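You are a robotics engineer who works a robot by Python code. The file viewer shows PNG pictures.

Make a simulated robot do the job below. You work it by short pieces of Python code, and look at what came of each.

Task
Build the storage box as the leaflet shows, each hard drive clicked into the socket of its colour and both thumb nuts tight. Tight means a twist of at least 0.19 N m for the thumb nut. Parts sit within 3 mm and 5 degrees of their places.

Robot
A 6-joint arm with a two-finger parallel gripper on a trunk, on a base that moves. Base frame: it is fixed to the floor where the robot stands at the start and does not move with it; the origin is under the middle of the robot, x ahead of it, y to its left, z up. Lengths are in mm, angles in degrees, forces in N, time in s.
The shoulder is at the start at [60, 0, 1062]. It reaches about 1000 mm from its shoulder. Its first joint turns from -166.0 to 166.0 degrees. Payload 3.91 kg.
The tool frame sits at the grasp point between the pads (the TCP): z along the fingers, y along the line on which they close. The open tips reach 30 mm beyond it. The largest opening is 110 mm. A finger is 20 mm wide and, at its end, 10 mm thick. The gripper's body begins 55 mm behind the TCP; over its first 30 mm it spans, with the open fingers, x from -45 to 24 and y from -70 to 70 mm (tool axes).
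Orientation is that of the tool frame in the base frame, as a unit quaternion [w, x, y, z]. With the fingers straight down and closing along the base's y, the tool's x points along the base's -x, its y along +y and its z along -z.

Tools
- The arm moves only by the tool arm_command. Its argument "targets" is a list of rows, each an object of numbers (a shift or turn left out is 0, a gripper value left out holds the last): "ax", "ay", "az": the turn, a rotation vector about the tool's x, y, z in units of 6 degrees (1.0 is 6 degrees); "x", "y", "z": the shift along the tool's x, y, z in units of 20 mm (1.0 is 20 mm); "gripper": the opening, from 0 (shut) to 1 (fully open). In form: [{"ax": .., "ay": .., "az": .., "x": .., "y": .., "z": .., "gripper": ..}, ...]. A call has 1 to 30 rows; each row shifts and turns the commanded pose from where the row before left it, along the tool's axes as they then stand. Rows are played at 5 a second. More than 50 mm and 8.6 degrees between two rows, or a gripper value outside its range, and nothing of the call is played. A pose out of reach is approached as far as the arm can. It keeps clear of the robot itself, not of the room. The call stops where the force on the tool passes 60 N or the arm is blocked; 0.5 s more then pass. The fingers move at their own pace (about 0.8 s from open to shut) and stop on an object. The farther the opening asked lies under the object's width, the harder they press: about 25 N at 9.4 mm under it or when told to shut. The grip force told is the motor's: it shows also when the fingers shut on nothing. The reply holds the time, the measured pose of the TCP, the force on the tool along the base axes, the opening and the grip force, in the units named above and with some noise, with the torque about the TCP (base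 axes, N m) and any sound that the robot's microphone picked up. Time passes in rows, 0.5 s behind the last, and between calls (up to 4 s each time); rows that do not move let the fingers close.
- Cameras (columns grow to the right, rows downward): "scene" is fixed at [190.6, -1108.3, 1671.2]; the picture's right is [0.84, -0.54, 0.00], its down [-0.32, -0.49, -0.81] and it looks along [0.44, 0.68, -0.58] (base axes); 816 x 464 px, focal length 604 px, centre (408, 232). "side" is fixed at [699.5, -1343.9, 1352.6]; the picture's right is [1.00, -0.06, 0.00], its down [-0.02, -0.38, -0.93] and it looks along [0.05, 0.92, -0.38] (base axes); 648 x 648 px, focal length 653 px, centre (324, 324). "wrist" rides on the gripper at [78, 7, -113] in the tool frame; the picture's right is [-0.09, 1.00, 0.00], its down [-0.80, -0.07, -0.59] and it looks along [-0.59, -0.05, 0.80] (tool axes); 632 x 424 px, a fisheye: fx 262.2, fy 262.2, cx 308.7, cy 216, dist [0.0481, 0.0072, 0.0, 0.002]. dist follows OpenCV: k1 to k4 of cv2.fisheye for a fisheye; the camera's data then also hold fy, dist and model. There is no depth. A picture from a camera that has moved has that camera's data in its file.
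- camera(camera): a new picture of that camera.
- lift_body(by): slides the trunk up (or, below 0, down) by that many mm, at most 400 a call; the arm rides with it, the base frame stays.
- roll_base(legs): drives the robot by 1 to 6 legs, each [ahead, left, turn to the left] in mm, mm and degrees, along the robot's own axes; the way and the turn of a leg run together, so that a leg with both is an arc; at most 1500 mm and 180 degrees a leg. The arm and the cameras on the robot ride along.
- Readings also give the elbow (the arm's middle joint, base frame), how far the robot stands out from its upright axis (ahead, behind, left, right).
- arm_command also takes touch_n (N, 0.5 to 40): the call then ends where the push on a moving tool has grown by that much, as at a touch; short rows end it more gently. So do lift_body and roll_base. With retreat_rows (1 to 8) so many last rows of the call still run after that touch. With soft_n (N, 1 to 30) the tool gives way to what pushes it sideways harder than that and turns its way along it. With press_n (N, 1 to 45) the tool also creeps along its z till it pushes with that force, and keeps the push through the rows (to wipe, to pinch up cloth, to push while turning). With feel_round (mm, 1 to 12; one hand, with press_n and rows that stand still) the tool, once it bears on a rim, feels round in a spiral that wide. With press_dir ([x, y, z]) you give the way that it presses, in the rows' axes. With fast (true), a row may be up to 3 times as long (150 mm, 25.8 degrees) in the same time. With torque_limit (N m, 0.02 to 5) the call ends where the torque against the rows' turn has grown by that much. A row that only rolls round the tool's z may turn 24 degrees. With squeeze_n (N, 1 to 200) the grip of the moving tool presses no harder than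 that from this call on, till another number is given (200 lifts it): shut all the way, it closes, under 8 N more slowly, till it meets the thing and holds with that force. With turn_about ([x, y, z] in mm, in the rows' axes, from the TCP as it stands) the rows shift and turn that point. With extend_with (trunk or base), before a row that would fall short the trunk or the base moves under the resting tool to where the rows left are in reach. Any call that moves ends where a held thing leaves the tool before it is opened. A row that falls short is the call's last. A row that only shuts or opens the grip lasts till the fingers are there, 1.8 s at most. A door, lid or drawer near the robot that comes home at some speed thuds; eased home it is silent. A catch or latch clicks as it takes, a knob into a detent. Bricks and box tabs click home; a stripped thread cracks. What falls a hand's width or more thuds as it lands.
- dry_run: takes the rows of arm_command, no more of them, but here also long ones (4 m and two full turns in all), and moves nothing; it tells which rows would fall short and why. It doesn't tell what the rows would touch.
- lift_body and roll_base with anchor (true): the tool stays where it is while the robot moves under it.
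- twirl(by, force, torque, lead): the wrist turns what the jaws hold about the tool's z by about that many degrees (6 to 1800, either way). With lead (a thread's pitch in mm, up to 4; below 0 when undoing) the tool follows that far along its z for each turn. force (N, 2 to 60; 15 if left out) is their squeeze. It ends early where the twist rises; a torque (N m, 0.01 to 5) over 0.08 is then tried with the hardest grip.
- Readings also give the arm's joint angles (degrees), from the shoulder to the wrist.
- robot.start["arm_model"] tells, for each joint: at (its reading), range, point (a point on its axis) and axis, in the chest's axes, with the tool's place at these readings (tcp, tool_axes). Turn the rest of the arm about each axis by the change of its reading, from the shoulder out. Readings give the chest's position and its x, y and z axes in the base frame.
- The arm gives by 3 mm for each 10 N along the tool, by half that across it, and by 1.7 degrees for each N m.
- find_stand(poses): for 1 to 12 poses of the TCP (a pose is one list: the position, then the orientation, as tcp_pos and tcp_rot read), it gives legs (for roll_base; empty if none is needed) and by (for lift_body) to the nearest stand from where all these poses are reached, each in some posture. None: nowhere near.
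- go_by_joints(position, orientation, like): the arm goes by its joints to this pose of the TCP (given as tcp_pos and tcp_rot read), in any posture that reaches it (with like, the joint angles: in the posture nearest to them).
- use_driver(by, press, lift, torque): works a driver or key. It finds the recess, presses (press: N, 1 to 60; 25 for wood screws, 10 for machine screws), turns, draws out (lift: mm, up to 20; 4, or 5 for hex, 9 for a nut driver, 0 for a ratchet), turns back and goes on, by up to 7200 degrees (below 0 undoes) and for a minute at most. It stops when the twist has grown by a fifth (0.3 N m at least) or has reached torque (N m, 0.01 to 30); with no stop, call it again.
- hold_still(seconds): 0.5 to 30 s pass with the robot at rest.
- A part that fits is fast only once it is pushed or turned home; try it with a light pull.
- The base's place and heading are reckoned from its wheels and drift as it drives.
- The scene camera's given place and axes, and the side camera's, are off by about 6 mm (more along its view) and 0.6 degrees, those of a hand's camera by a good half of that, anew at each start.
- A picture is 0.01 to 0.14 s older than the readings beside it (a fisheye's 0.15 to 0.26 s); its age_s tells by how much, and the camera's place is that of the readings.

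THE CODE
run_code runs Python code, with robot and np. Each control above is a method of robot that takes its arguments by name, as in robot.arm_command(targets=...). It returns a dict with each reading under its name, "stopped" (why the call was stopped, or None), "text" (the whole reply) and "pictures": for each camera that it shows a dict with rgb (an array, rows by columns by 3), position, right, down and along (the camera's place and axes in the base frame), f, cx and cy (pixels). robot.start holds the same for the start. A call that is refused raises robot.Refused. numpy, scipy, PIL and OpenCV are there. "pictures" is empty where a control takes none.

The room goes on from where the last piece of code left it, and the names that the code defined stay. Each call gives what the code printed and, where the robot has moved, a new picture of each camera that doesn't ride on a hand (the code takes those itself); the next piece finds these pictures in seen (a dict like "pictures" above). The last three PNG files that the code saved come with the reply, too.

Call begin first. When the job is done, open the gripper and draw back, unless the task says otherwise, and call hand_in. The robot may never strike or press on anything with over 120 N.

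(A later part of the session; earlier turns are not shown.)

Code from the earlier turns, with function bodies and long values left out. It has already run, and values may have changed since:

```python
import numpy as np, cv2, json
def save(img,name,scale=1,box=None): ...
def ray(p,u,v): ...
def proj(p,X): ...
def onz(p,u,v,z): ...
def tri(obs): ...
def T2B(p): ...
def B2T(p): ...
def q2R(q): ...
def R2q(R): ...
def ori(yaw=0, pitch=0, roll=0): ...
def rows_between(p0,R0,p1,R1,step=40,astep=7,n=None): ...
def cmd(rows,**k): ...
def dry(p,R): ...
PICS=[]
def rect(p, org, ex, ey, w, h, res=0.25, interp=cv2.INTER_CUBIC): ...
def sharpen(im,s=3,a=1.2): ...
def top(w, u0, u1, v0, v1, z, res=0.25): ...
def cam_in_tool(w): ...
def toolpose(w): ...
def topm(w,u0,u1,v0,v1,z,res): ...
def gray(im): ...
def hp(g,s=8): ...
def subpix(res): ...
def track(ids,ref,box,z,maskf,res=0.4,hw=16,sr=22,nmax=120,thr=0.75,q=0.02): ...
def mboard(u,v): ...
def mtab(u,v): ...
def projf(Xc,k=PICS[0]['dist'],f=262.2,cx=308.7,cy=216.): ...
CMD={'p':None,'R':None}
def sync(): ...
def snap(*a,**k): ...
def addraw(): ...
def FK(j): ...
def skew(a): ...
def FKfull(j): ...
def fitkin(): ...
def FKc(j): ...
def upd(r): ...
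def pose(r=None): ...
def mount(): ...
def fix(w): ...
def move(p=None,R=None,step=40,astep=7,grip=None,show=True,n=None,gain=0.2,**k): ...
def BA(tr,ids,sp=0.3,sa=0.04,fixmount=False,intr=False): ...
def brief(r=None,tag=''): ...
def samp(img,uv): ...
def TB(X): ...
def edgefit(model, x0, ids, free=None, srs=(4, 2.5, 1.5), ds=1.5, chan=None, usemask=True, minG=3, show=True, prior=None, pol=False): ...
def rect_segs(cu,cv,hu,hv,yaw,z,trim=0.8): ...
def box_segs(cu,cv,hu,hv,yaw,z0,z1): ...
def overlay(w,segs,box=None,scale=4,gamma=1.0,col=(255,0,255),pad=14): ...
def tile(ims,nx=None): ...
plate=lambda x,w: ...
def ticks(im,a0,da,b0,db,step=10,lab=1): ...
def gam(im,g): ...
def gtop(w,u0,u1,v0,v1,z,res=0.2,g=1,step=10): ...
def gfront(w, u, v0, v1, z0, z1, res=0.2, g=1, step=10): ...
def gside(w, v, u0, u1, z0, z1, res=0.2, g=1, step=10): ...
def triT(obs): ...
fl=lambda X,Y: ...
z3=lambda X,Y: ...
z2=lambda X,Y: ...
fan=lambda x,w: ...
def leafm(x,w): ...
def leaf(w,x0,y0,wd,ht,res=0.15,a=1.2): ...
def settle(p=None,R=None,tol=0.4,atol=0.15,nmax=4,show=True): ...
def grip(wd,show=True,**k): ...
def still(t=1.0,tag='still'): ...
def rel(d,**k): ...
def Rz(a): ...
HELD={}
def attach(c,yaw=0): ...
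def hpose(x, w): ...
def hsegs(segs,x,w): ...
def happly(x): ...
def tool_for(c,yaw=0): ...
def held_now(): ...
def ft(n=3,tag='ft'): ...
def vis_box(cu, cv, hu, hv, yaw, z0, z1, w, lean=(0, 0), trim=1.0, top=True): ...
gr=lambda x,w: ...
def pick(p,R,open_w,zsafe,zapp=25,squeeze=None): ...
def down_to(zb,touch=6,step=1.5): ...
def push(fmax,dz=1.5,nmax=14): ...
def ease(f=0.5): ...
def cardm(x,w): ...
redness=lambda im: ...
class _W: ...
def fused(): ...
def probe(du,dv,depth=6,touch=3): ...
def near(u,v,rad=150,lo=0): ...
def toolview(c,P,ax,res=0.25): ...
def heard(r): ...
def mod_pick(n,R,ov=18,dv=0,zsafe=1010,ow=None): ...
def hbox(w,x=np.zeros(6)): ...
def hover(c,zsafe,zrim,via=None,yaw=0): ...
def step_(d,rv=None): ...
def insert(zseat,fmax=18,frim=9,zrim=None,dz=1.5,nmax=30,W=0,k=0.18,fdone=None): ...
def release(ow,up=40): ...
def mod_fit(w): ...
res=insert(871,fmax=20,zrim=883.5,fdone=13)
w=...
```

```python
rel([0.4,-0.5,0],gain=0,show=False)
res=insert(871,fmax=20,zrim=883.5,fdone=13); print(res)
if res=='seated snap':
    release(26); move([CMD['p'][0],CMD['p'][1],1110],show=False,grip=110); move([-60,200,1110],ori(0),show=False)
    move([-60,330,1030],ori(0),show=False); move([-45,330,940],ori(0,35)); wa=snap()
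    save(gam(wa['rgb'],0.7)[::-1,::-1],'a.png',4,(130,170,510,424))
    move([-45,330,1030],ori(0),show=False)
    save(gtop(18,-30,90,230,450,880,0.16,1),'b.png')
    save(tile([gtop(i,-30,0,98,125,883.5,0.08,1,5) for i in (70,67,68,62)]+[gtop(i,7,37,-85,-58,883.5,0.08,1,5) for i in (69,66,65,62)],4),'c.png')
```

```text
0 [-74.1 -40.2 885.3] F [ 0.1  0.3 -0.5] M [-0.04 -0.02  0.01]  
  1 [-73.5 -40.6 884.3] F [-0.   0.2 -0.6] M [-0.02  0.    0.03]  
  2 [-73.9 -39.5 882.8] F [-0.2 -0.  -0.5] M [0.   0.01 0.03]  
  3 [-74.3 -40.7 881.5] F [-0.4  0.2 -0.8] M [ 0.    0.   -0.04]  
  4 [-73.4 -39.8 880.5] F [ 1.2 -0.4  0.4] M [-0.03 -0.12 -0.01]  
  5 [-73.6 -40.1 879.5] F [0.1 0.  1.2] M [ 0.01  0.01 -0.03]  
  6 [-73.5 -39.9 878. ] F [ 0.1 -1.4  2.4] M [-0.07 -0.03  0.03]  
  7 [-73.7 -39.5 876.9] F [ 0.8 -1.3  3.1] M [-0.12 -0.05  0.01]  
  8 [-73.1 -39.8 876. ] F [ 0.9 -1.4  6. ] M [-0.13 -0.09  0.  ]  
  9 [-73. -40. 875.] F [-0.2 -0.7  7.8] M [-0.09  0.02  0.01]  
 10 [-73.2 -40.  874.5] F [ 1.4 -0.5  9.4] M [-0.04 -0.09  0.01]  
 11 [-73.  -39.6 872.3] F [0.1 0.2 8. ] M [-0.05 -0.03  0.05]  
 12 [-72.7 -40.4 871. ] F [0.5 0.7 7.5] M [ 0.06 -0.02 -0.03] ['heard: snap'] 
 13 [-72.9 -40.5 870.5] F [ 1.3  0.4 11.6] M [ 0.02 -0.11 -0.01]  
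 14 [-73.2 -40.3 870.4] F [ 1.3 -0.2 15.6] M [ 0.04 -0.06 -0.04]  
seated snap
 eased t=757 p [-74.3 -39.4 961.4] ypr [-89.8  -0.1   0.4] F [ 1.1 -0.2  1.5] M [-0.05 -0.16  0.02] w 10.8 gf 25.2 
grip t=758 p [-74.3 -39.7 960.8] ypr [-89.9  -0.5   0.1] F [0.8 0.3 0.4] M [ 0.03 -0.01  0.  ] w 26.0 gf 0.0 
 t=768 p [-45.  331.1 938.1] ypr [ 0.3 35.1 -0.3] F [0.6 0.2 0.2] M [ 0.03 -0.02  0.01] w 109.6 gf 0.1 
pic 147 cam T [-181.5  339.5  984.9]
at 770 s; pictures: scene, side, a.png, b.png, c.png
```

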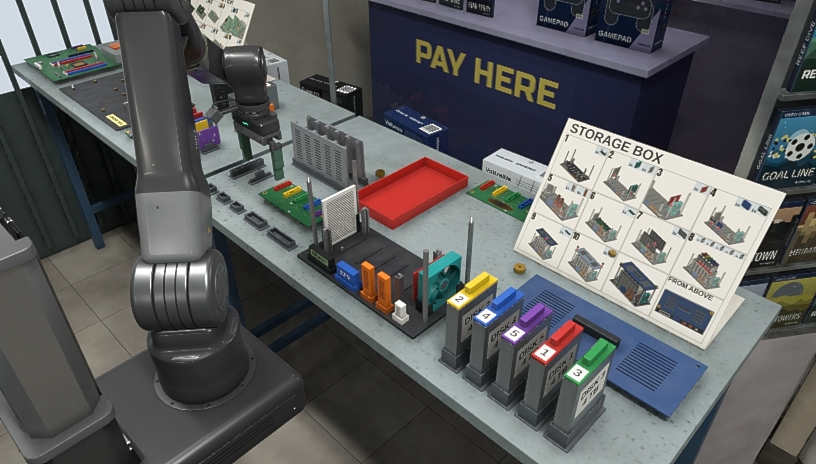

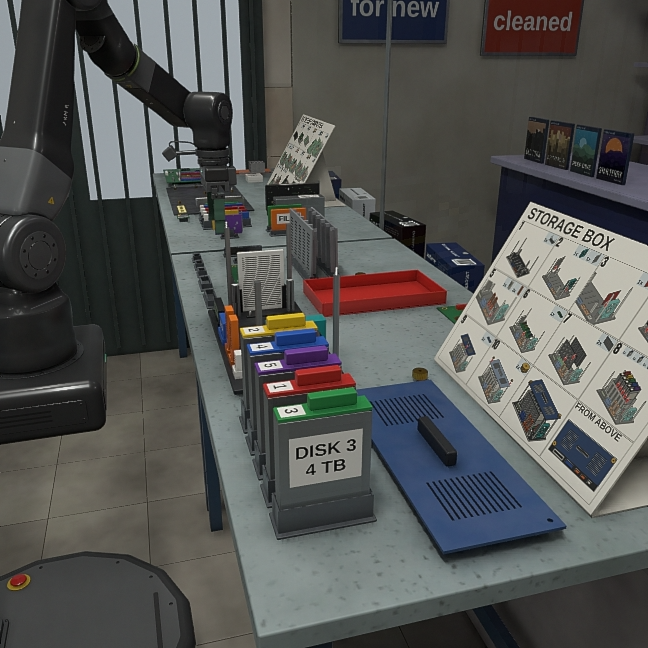

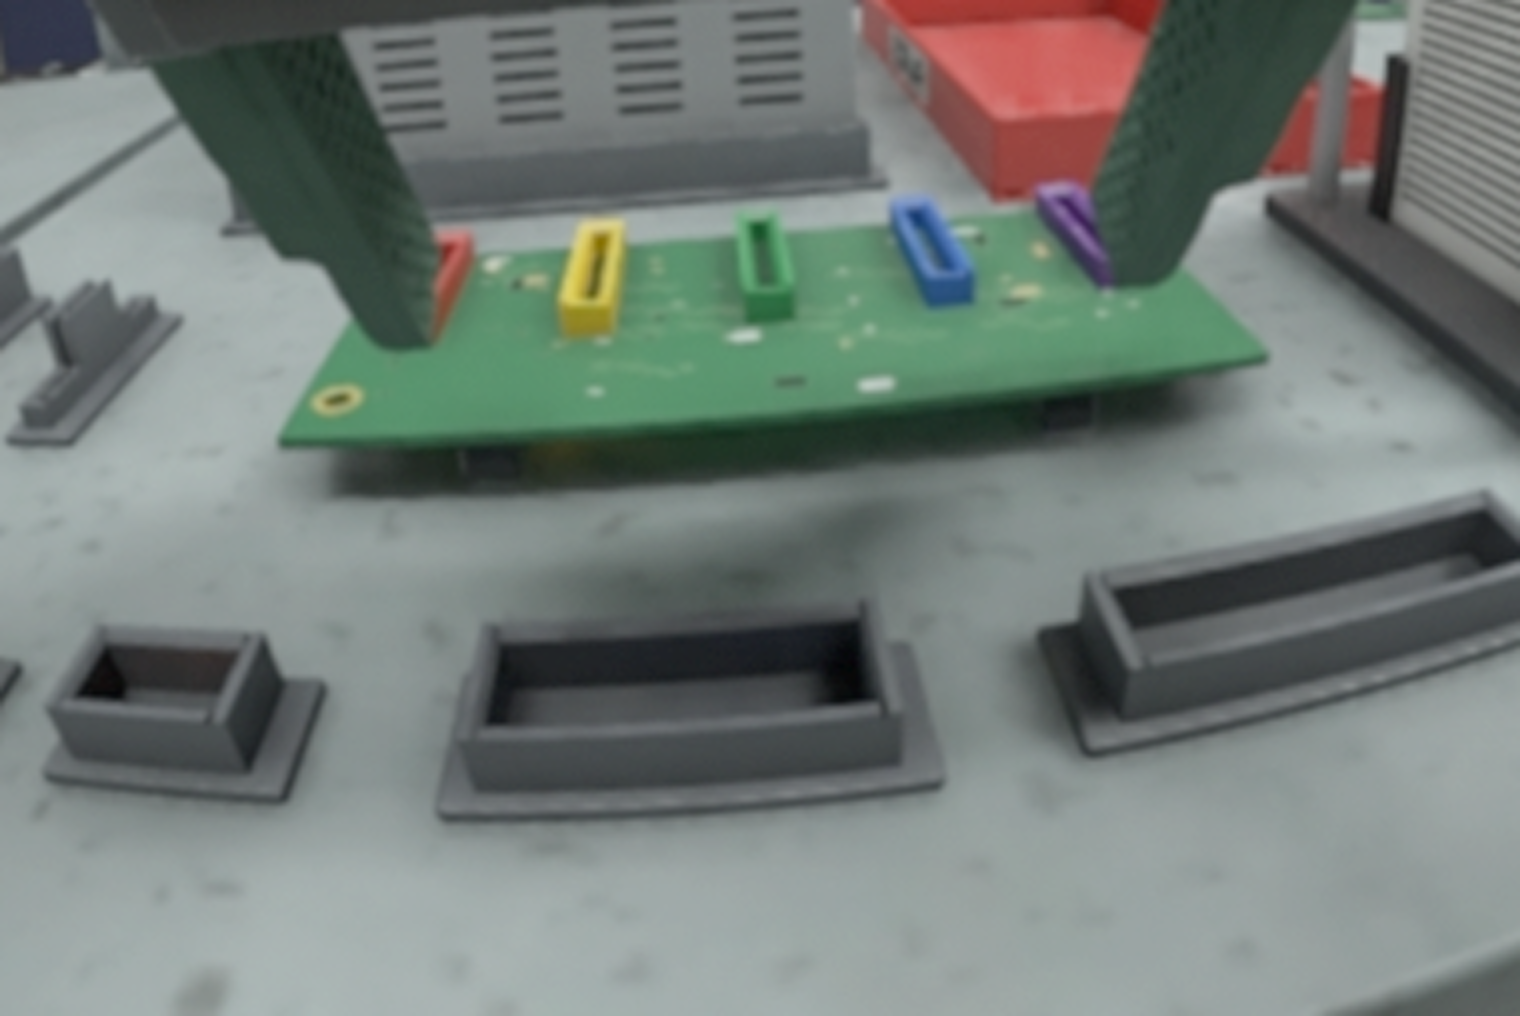

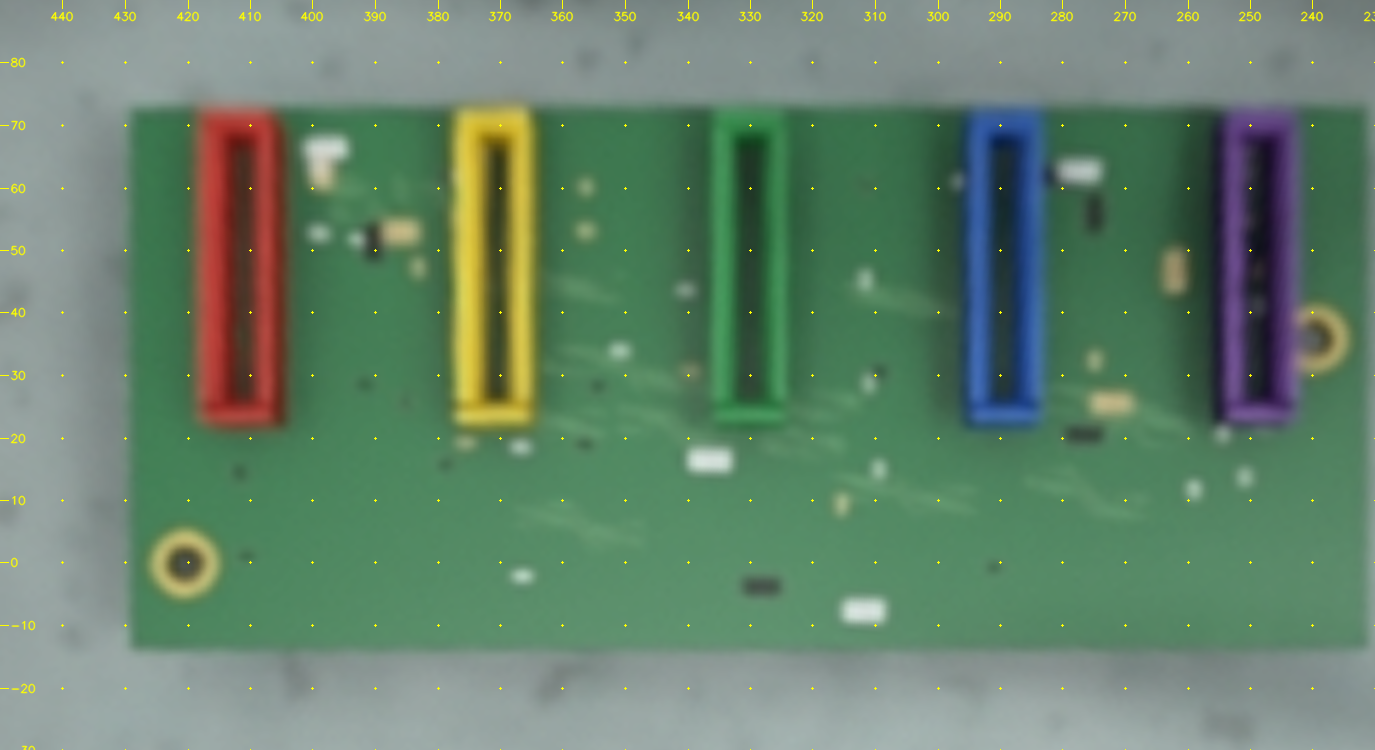

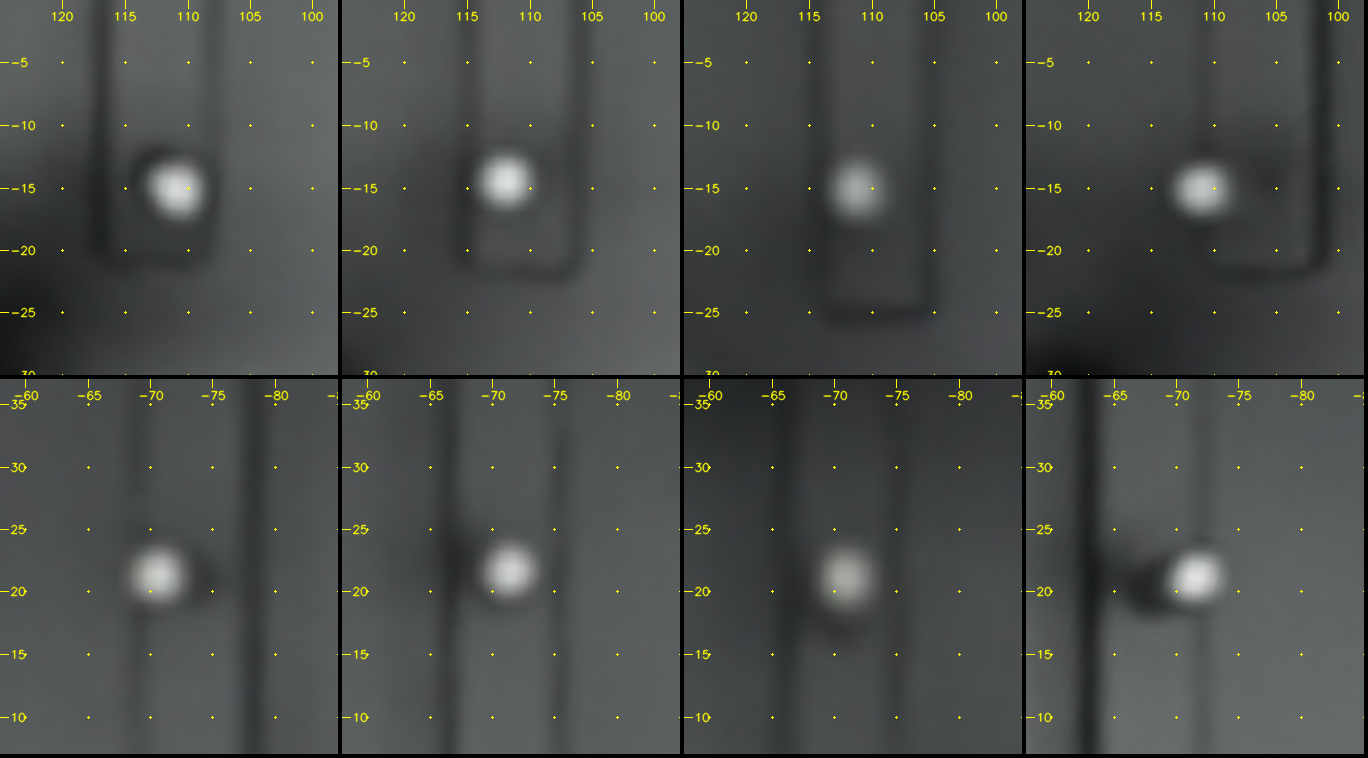

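```python
def ring(c,r,n=14,a0=0,a1=360):
    t=np.radians(np.linspace(a0,a1,n+1)); rr=r*(1+(np.radians((a1-a0)/n))**2/12); P=np.array(c,float)+np.c_[rr*np.cos(t),rr*np.sin(t),0*t]; return [(P[i],P[i+1]) for i in range(n)]
bi=[18,19,20,21,22,23,24,25,28,31,32,33,34,41,44,46,50,53,55,56,59]
xb=edgefit(lambda x,w:rect_segs(*x,trim=3),[29.7,330.2,43,99,0,880],bi,srs=(2,1.5),ds=2,minG=10)
h1=edgefit(lambda x,w:ring(x[:3],x[3]),[0,420.6,880,5.5],bi,srs=(1.5,1),ds=1.2,minG=10)
h2=edgefit(lambda x,w:ring(x[:3],x[3],8,170,370),[35.8,239.3,880,5.5],bi,srs=(1.5,1),ds=1.2,minG=10)
SK={}
for n,v in zip(('red','yellow','green','blue','purple'),(410.8,370.6,330.2,289.8,249.4)):
    SK[n]=edgefit(lambda x,w:rect_segs(*x,trim=1.5),[46.5,v,25,6,0,888],bi,free=[0,1,2,3,5],srs=(2,1.5),ds=1.5,minG=8)
def blob(w,c,r=3.5):
    im=gray(top(w,c[0]-r,c[0]+r+.01,c[1]-r,c[1]+r+.01,c[2],0.1)); m=np.clip(im-(im.max()+np.median(im))/2,0,None); yy,xx=np.mgrid[:m.shape[0],:m.shape[1]]
    X=np.array([c[0]+r+.01-0.1*(m*yy).sum()/m.sum(),c[1]+r+.01-0.1*(m*xx).sum()/m.sum(),c[2]]); return proj(w,T2B(X))
PIN=[]
for c,ii in (((-14.9,111.2,883.5),[62,63,64,67,68,70,72,118,12,13]),((21.3,-70.9,883.5),[60,62,63,64,65,66,69,71,89,12,11])):
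    X,e=triT([(i,*blob(PICS[i],c)) for i in ii]); print(X,np.abs(e).max()); PIN.append(X)
```

```text
fit [ 30.23 330.21  44.25 100.32  -0.05 877.09] n 5171 med 0.28
fit [  0.48 421.36 878.1    5.51] n 482 med 0.26
fit [ 36.28 239.22 878.84   5.5 ] n 283 med 0.25
fit [ 45.88 411.54  24.43   4.56   0.   886.76] n 1193 med 0.24
fit [ 46.06 370.03  24.41   6.     0.   886.43] n 1423 med 0.24
fit [ 46.87 330.15  25.1    5.72   0.   887.32] n 1125 med 0.19
fit [ 46.66 290.2   25.02   5.9    0.   887.08] n 1395 med 0.22
fit [ 47.47 249.86  25.13   6.05   0.   885.66] n 956 med 0.17
[-15.  111.1 884. ] 0.8
[ 21.1 -71.1 884.2] 0.8
at 770 s; pictures: none, as the robot has not moved
```

```python
ok=pick([40,330.2,910],ori(0),24,1000,zapp=14)
if ok:
    attach([30.1,330.2,878.5],0); print(HELD)
    r=rel([0,0,12],step=2,touch_n=8); still()
    rel([0,0,20],step=5,show=False); w=snap(n=4)
    def bsegs(): 
        return rect_segs(0,0,44,99.9,0,0,0)+ring([-29.8,91,0],5.5)+ring([6.2,-91,0],5.5)
    save(tile([overlay(q,hsegs(bsegs(),np.zeros(6),q),(130,70,490,240),4) for q in (PICS[-3],w)],1),'a.png')
```

```text
settled 1 t=776 p [ 39.8 329.4 909.5] ypr [-0.5 -0.1  0. ] F [-0.3  0.3 -0.1] M [ 0.03 -0.02 -0.03] w 24.2 gf 0.0 
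grip t=779 p [ 39.5 329.1 909.5] ypr [-0.5 -0.2 -0. ] F [ 0.1  0.1 -0.2] M [-0.01  0.02  0.  ] w 10.2 gf 25.4 
still t=779 p [ 39.5 329.1 909.5] ypr [-0.5 -0.2 -0. ] F [-0.4 -0.2 -0.3] M [-0.01 -0.01 -0.03] w 10.2 gf 25.0 
pic 149 cam T [ -45.2  337.3 1026.8]
{'c': array([ 9.33,  1.  , 31.  ]), 'R': array([[-1.  ,  0.01,  0.  ],
       [ 0.01,  1.  , -0.  ],
       [-0.  , -0.  , -1.  ]]), 'dim': (np.float64(5.8116290711913825), np.float64(11.775843307860173), np.float64(82.13718501002938)), 'F0': array([0., 0., 0.])}
 t=782 p [ 40.  329.6 922.4] ypr [-0.5 -0.2 -0. ] F [-0.2 -0.7 -0.9] M [-0.02  0.02  0.03] w 10.2 gf 24.6 
still t=782 p [ 40.  329.6 922.4] ypr [-0.5 -0.2 -0. ] F [ 0.1 -0.  -0.8] M [-0.02  0.    0.03] w 10.2 gf 25.1 
pic 150 cam T [ -44.2  338.2 1059.8]
at 784 s; pictures: scene, side, a.png
```

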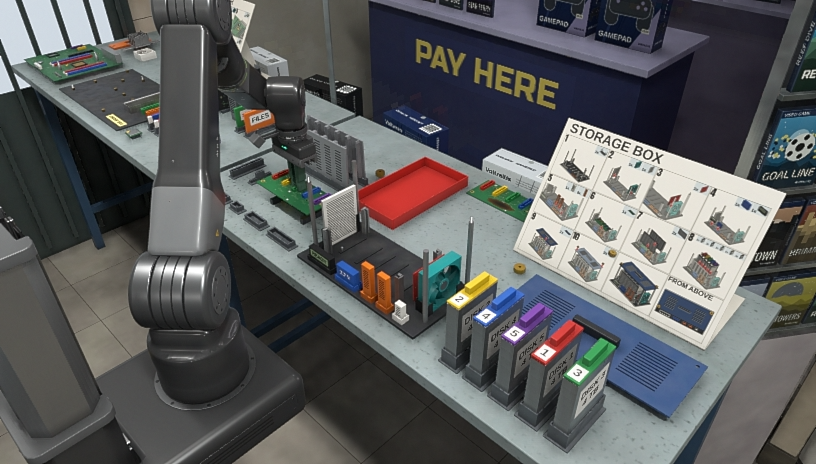

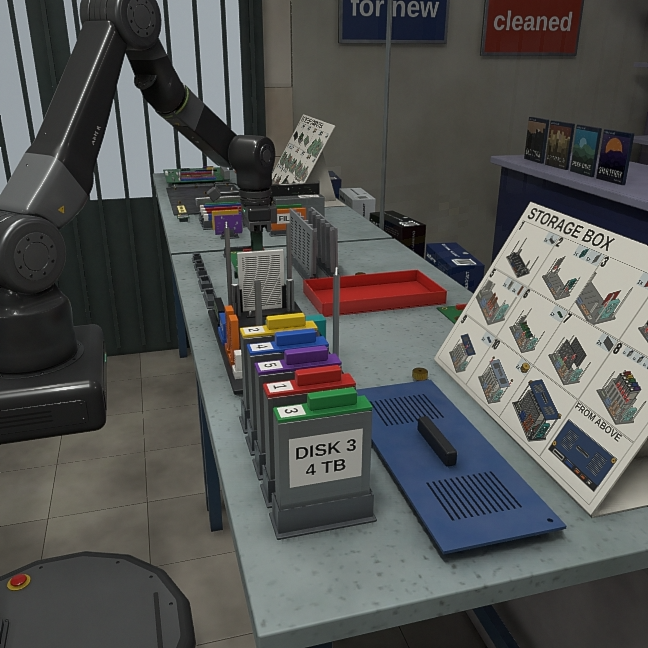

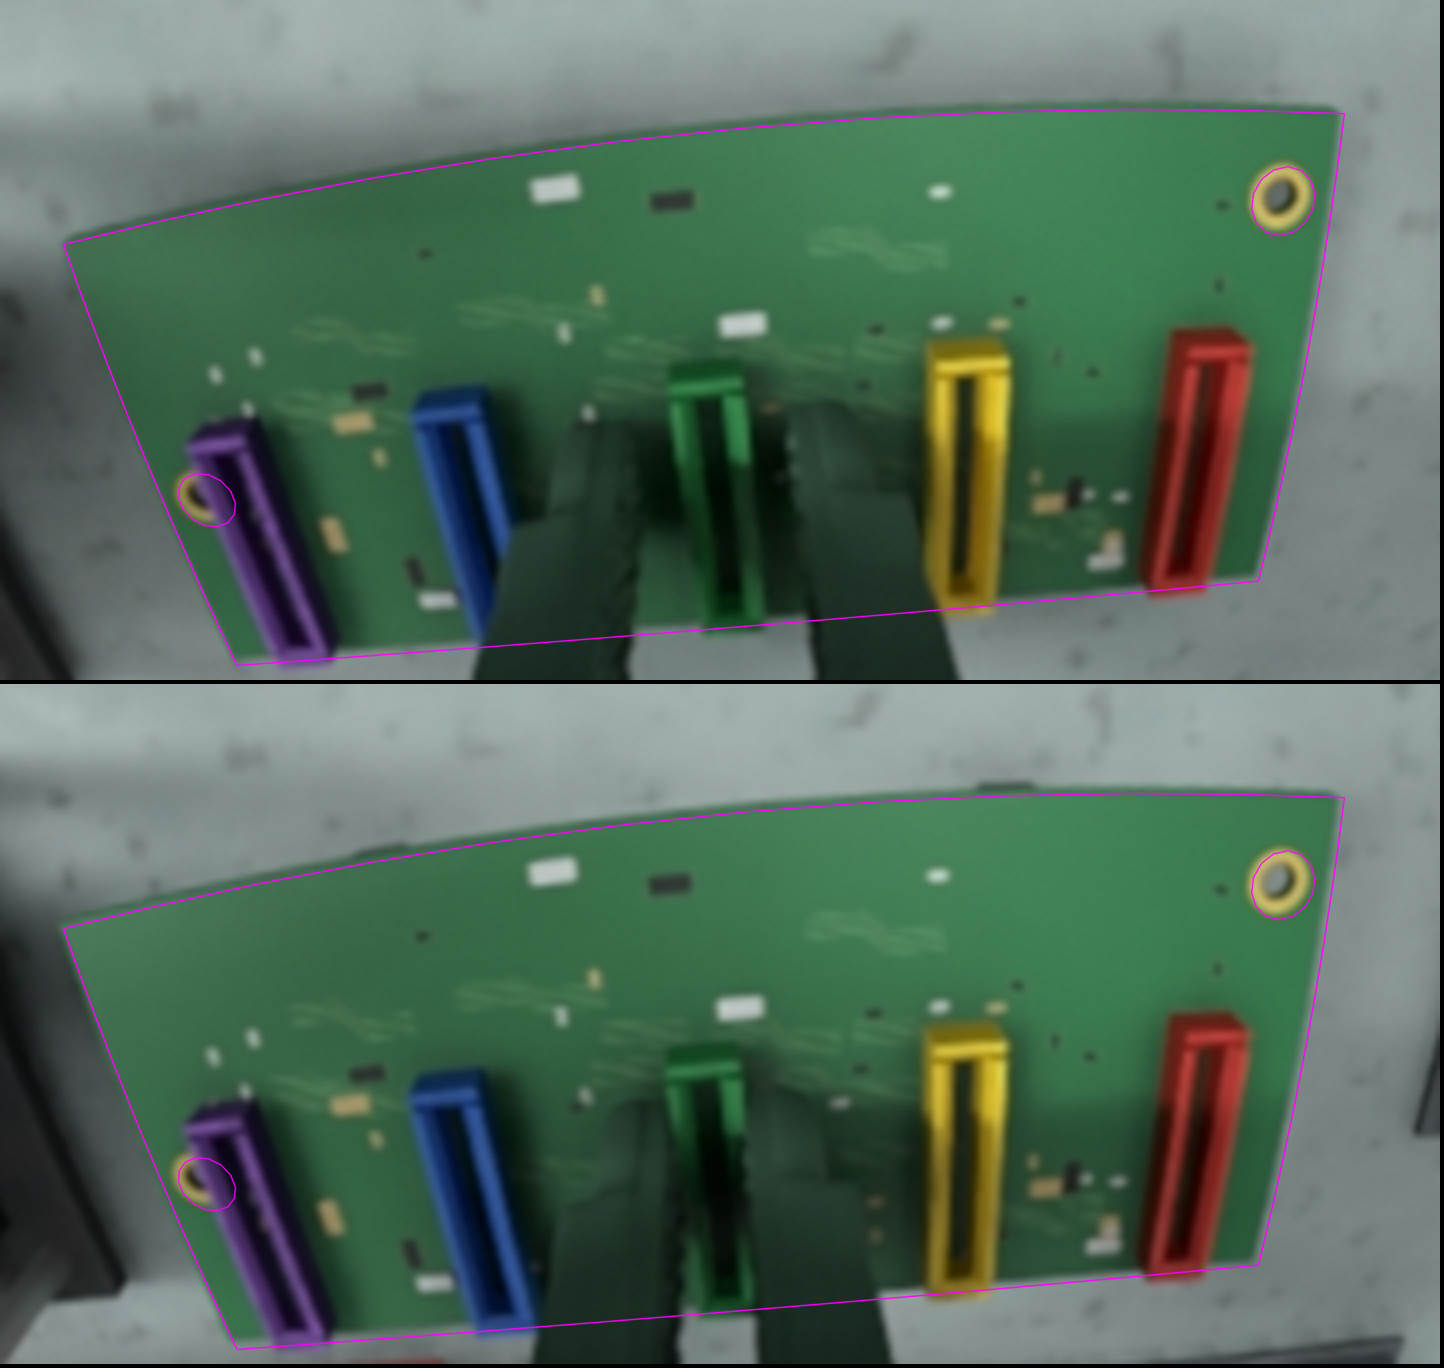

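```python
def bfit():
    s_=rect_segs(0,0,44,99.9,0,0,3)
    return [([-44,97,-2],[-44,-97,-2]),s_[1],s_[3],([44,-70,0],[44,-50,0]),([44,50,0],[44,70,0])]+ring([-29.8,91,0],5.5)*2+ring([6.2,-91,0],5.5,8,170,330)*2
xh=edgefit(lambda x,w:hsegs(bfit(),x,w),np.zeros(6),[150],usemask=False,srs=(2.5,1.5,1),ds=0.8)
xh2=edgefit(lambda x,w:hsegs(bfit(),x,w),np.zeros(6),[150],free=[0,1,5],usemask=False,srs=(2.5,1.5,1),ds=0.8)
save(overlay(PICS[150],hsegs(bsegs(),xh,PICS[150]),(130,70,490,240),4),'a.png')
c,R=hpose(xh,PICS[150]); c2,R2=hpose(xh2,PICS[150])
for h in ([-29.8,91,0],[6.2,-91,0]): print(c+R@h,c2+R2@h)
```

```text
fit [-0.58 -0.71 -0.63 -0.17  0.45 -0.27] n 605 med 0.12
fit [-0.88 -1.09  0.    0.    0.   -0.25] n 597 med 0.27
[  0.9  421.54 910.87] [  0.8  421.23 911.46]
[ 36.06 239.38 911.09] [ 36.02 239.08 911.43]
at 784 s; pictures: a.png
```

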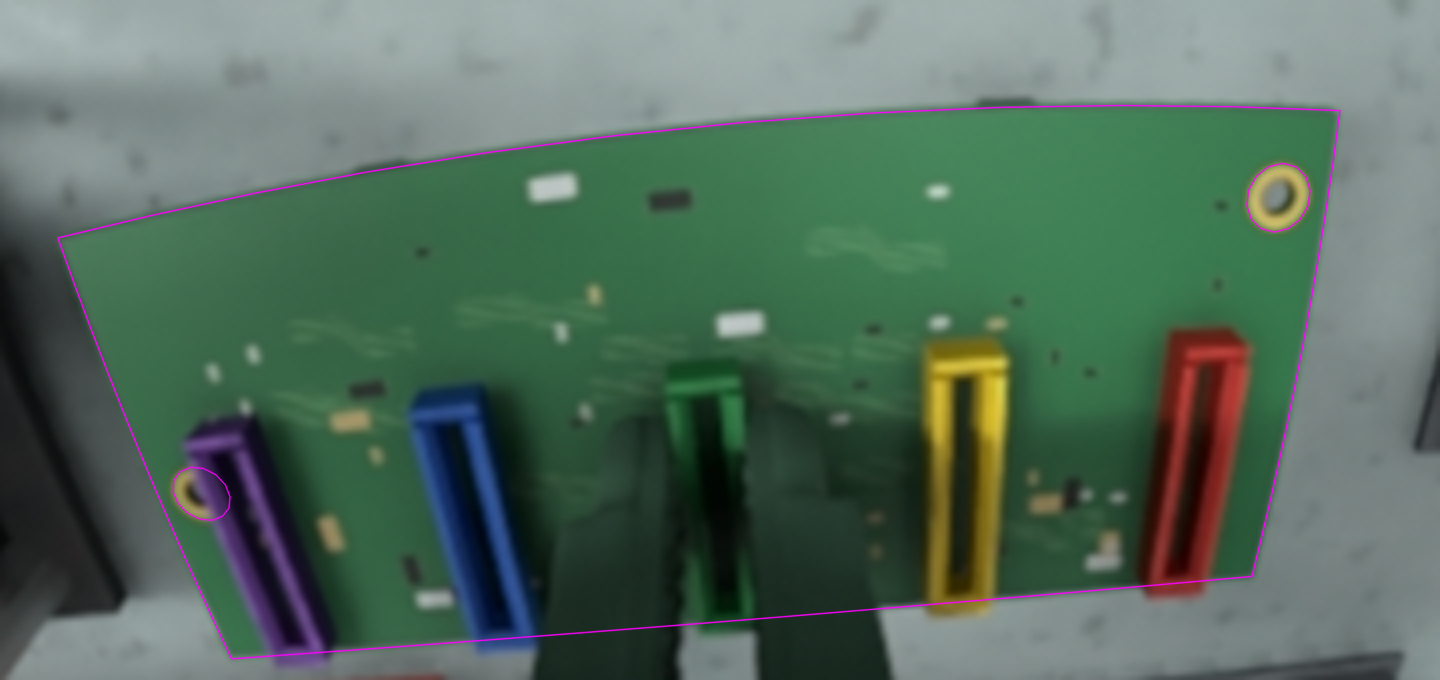

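```python
happly(xh*np.array([1,1,1,0.6,0.6,1]))
move([40,330,1110],step=25,show=False)
p,R=tool_for([14.85,20.0,1075]); move(p,R,step=25,show=False)
p,R=tool_for([14.85,20.0,945]); r=move(p,R,step=15,show=False,touch_n=4); settle(p,R,nmax=2); w1=snap()
xh=edgefit(lambda x,w:hsegs(bfit(),x,w),np.zeros(6),[w1['id']],free=[0,1,5],usemask=False,srs=(2,1.5,1),ds=0.8)
p,R=tool_for([14.85,20.0,889]); r=move(p,R,step=4,show=False,touch_n=2.5)
if not r['stopped']:
    settle(p,R,nmax=3); w=snap(n=4); print(held_now())
    save(tile([overlay(w1,hsegs(bsegs(),np.zeros(6),w1),(100,40,520,240),3),overlay(w,hsegs(bsegs(),np.zeros(6),w)+ring(PIN[0],2)+ring(PIN[1],2),(100,40,520,240),3)],1),'a.png')
    save(tile([overlay(w,ring(PIN[0],2),(430,100,470,140),14),overlay(w,[],(430,100,470,140),14)]),'b.png')
```

```text
settled 1 t=796 p [ 24.1  19.  976.7] ypr [ 0.1 -0.1  0.2] F [-1.   0.1 -0.5] M [0.04 0.   0.  ] w 10.2 gf 25.0 
pic 151 cam T [ -60.8   25.8 1094. ]
fit [ 0.54 -0.03  0.    0.    0.   -0.05] n 564 med 0.35
settled 2 t=802 p [ 24.9  19.6 920.6] ypr [-0.5  0.1  0.6] F [-0.1 -0.1 -0.9] M [ 0.03 -0.02 -0.04] w 10.2 gf 25.1 
pic 152 cam T [ -60.3   26.3 1037.7]
(array([ 15.04,  20.07, 889.06]), array([ 0.47,  0.  , -0.21]))
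at 803 s; pictures: scene, side, a.png, b.png
```

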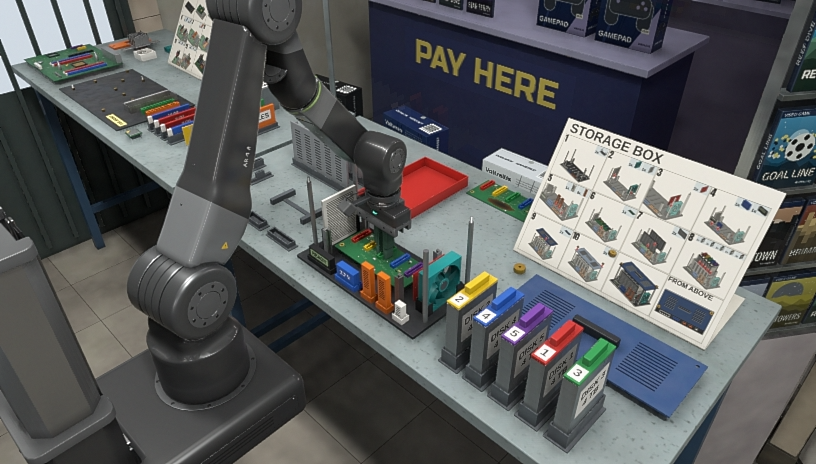

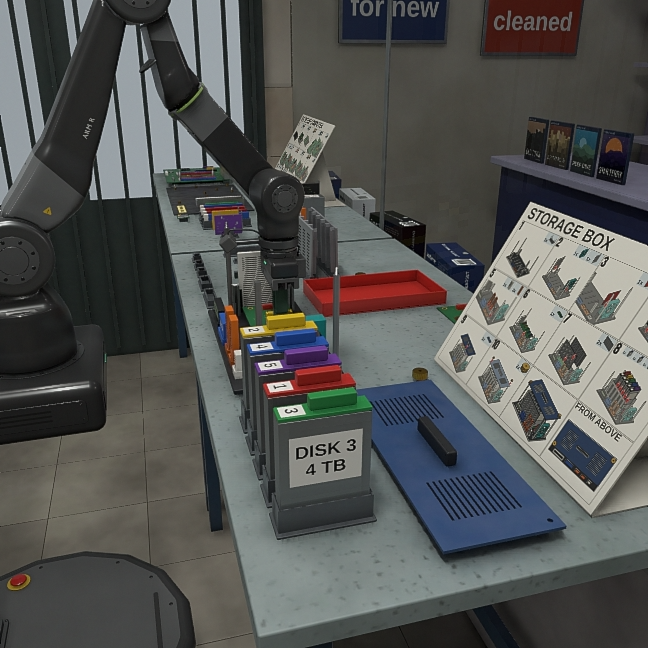

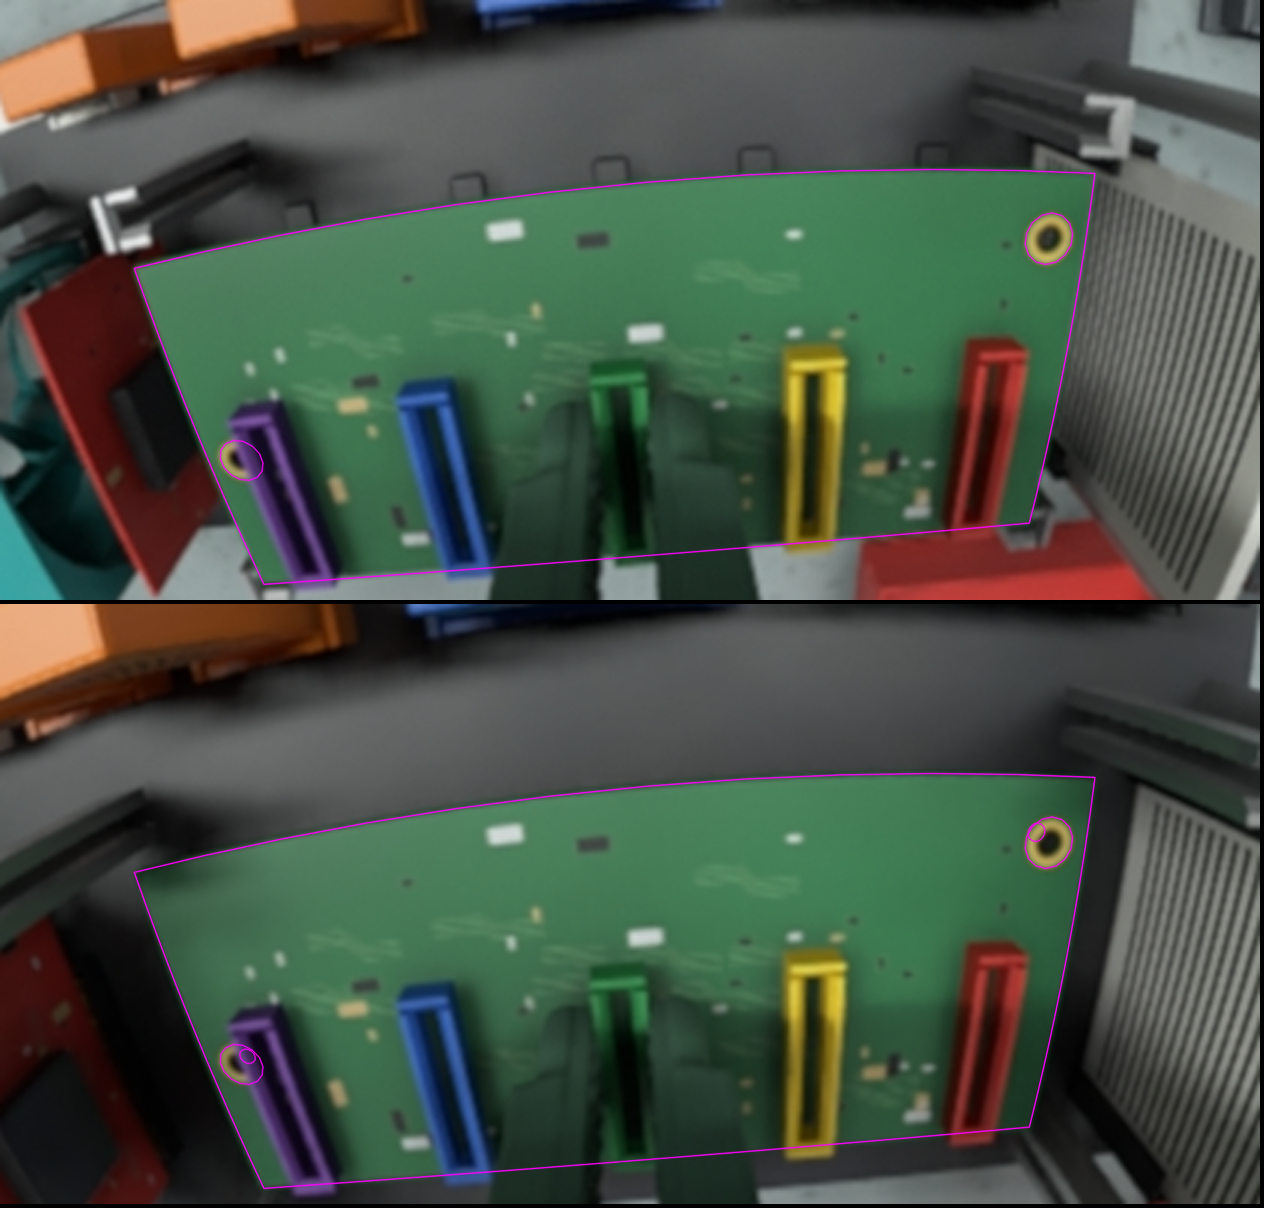

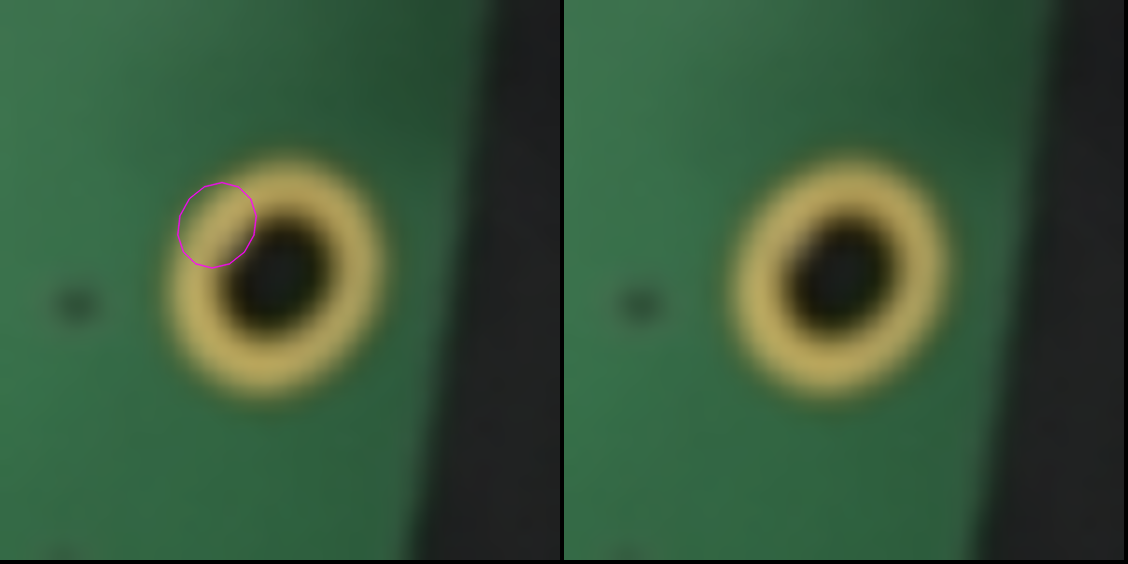

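```python
r,F,M=step_(np.zeros(3),rv=[-0.25,0,0.12]); print(held_now())
for i in range(16):
    r,F,M=step_(np.array([0,0,-1.0])); c=fused(); print(i,c.round(1),held_now()[1].round(2),'F',F.round(1),'M',M.round(2),heard(r))
    if F[2]>1.5 or abs(M[0])>0.12: break
w=snap(n=4); save(overlay(w,hsegs(bsegs(),np.zeros(6),w)[:4]+ring(PIN[0],2)+ring(PIN[1],2),(130,70,490,240),4),'a.png')
```

```text
(array([ 14.9 ,  19.8 , 889.17]), array([ 0.12, -0.26,  0.35]))
0 [ 14.5  20.  888.5] [ 0.12 -0.26  0.25] F [ 0.2  0.4 -1. ] M [ 0.03 -0.05 -0.01] []
1 [ 14.3  19.5 887.2] [ 0.12 -0.26  0.35] F [-0.5  0.  -0.9] M [-0.01 -0.01 -0.01] []
2 [ 14.6  19.7 886.6] [ 0.12 -0.26  0.35] F [ 0.2  0.2 -0.7] M [-0.02  0.01  0.  ] []
3 [ 14.3  19.9 885.7] [ 0.11 -0.26  0.25] F [ 0.  -0.2 -0.2] M [ 0.01  0.01 -0.01] []
4 [ 14.6  19.6 884.8] [ 0.24 -0.24  0.29] F [-0.3  1.8 -0.7] M [0.09 0.02 0.  ] []
5 [ 14.5  20.5 883.8] [ 0.1  -0.16  0.35] F [ 0.1  0.  -0.6] M [ 0.01 -0.02  0.  ] []
6 [ 15.2  20.2 882.4] [ 0.18 -0.24  0.27] F [-0.1  0.3 -0.5] M [ 0.04 -0.02 -0.03] []
7 [ 15.2  19.7 881.9] [ 0.13 -0.35  0.24] F [-0.3 -0.1 -0.8] M [ 0.01 -0.02 -0.01] []
8 [ 14.   19.8 880.7] [ 0.22 -0.14  0.19] F [-0.2  0.9 -0.7] M [ 0.04  0.   -0.02] []
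9 [ 14.8  20.  880.3] [ 0.13 -0.35  0.24] F [ 0.   0.1 -0.8] M [ 0.01  0.01 -0.01] []
10 [ 14.7  19.9 879. ] [ 0.13 -0.35  0.14] F [ 0.9  0.  -0.5] M [ 0.01 -0.01 -0.06] []
11 [ 14.1  19.9 878.6] [-0.06  0.02  0.2 ] F [0.7 0.3 0.8] M [-0.09  0.03 -0.03] []
12 [ 14.5  19.8 878.4] [0.05 0.14 0.24] F [0.8 1.6 4.1] M [-0.05  0.15 -0.08] []
pic 153 cam T [ -60.8   26.4 1026.8]
at 816 s; pictures: scene, side, a.png
```

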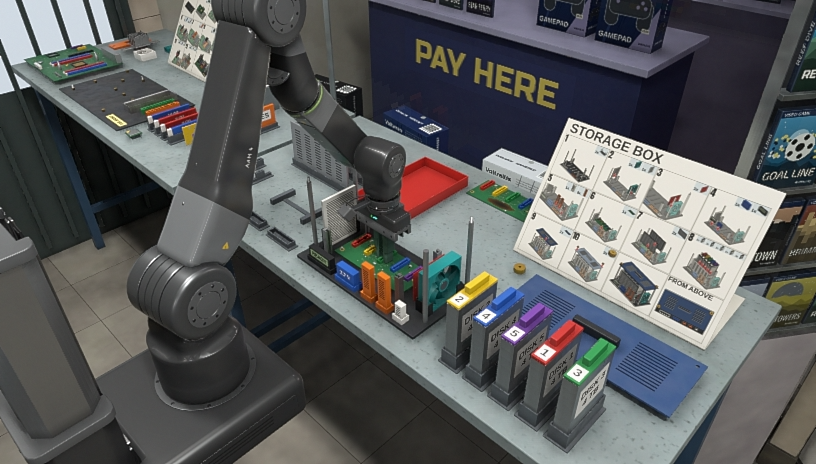

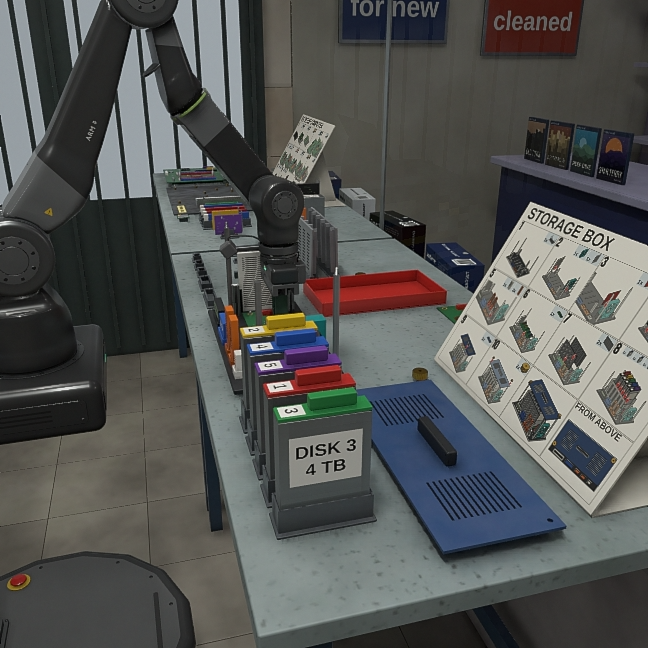

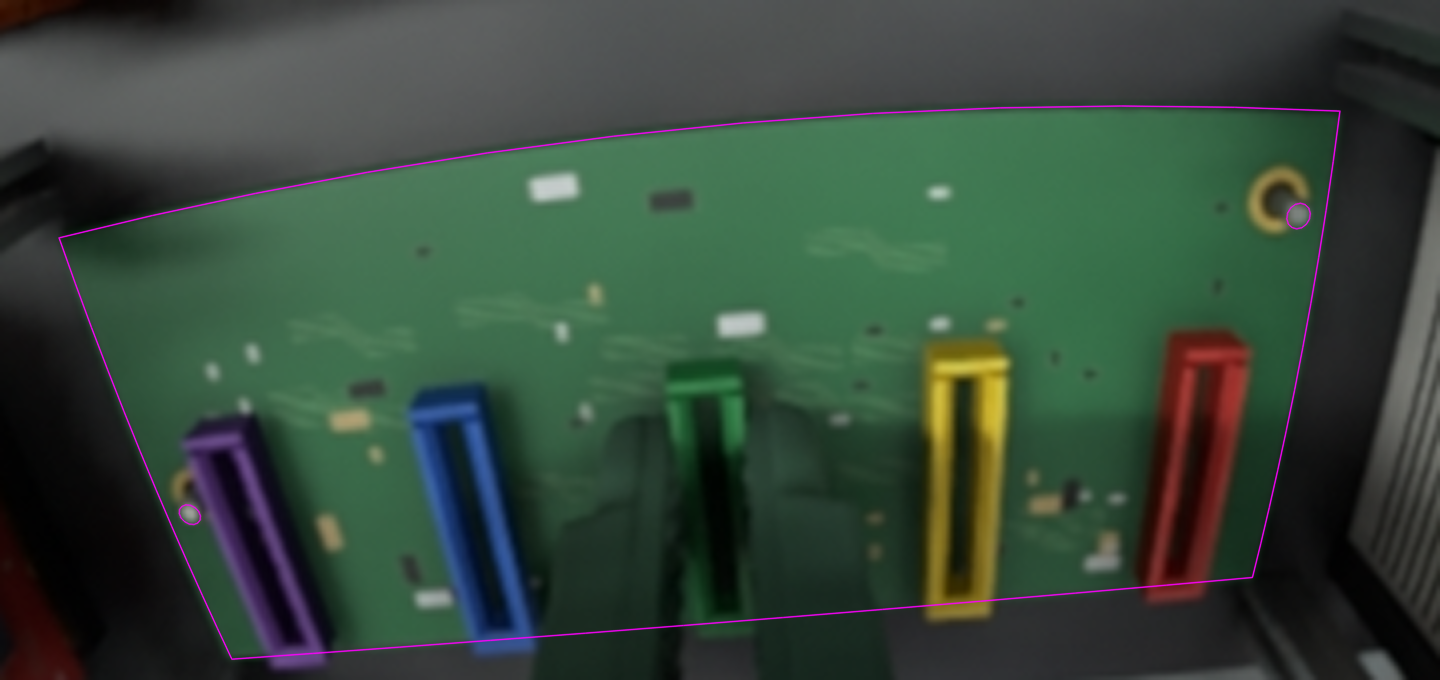

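```python
push(12,1.2,6); release(24,30)
move([25,20,1010],show=False,grip=110)
c7=len(PICS)
for p,y in [([110,20,1000],0),([110,80,1030],0),([110,-50,1030],0),([40,-50,1030],0),([40,80,1030],0),([150,-50,1030],0),([150,80,1030],0),([25,20,1030],0)]:
    move(p,ori(y),show=False); snap()
save(gtop(c7,-40,70,-100,140,887,0.18,0.8),'a.png')
CH={'FR':(-38,-87,c7+3),'FL':(-38,127,c7+4),'RR':(68,-87,c7+5),'RL':(68,127,c7+6)}
save(tile([gtop(i,u-14,u+14,v-14,v+14,934,0.08,0.8,5) for n,(u,v,i) in CH.items()]+[gtop(i,u-14,u+14,v-14,v+14,934,0.08,0.8,5) for (u,v,i) in [(-38,-87,69),(-38,127,70),(68,-87,69),(68,127,70)]],4),'b.png')
```

```text
push t=817 p [ 24.4  19.9 909.7] ypr [ 0. -0.  0.] F [ 0.8 -2.   5.2] M [-0.01  0.19 -0.02] w 10.2 gf 25.1 
 push t=817 p [ 25.3  19.5 909.2] ypr [0.  0.1 0.1] F [ 0.1  1.1 10.6] M [ 0.08  0.14 -0.03] w 10.2 gf 24.6 
 push t=818 p [ 24.7  19.4 909.6] ypr [-0.1  0.1  0.1] F [ 1.5 -0.1 13. ] M [-0.01  0.19 -0.02] w 10.2 gf 25.0 
 eased t=819 p [ 24.4  20.1 910. ] ypr [0.  0.2 0.1] F [ 0.1  0.2 -0.2] M [ 0.01  0.01 -0.01] w 10.2 gf 24.8 
grip t=820 p [ 24.1  20.1 909.3] ypr [-0.1  0.1  0.1] F [-0.  -0.3 -0.2] M [-0.01  0.02  0.  ] w 24.1 gf 0.0 
pic 154 cam T [  25.7   26.2 1117.2]
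pic 155 cam T [  25.3   86.3 1149.7]
pic 156 cam T [  25.4  -43.9 1146.2]
pic 157 cam T [ -45.4  -43.  1147. ]
pic 158 cam T [ -43.6   89.2 1145.9]
pic 159 cam T [  64.8  -43.2 1147.6]
pic 160 cam T [  62.5   87.2 1147.6]
pic 161 cam T [ -60.9   27.1 1146. ]
at 838 s; pictures: scene, side, a.png, b.png
```

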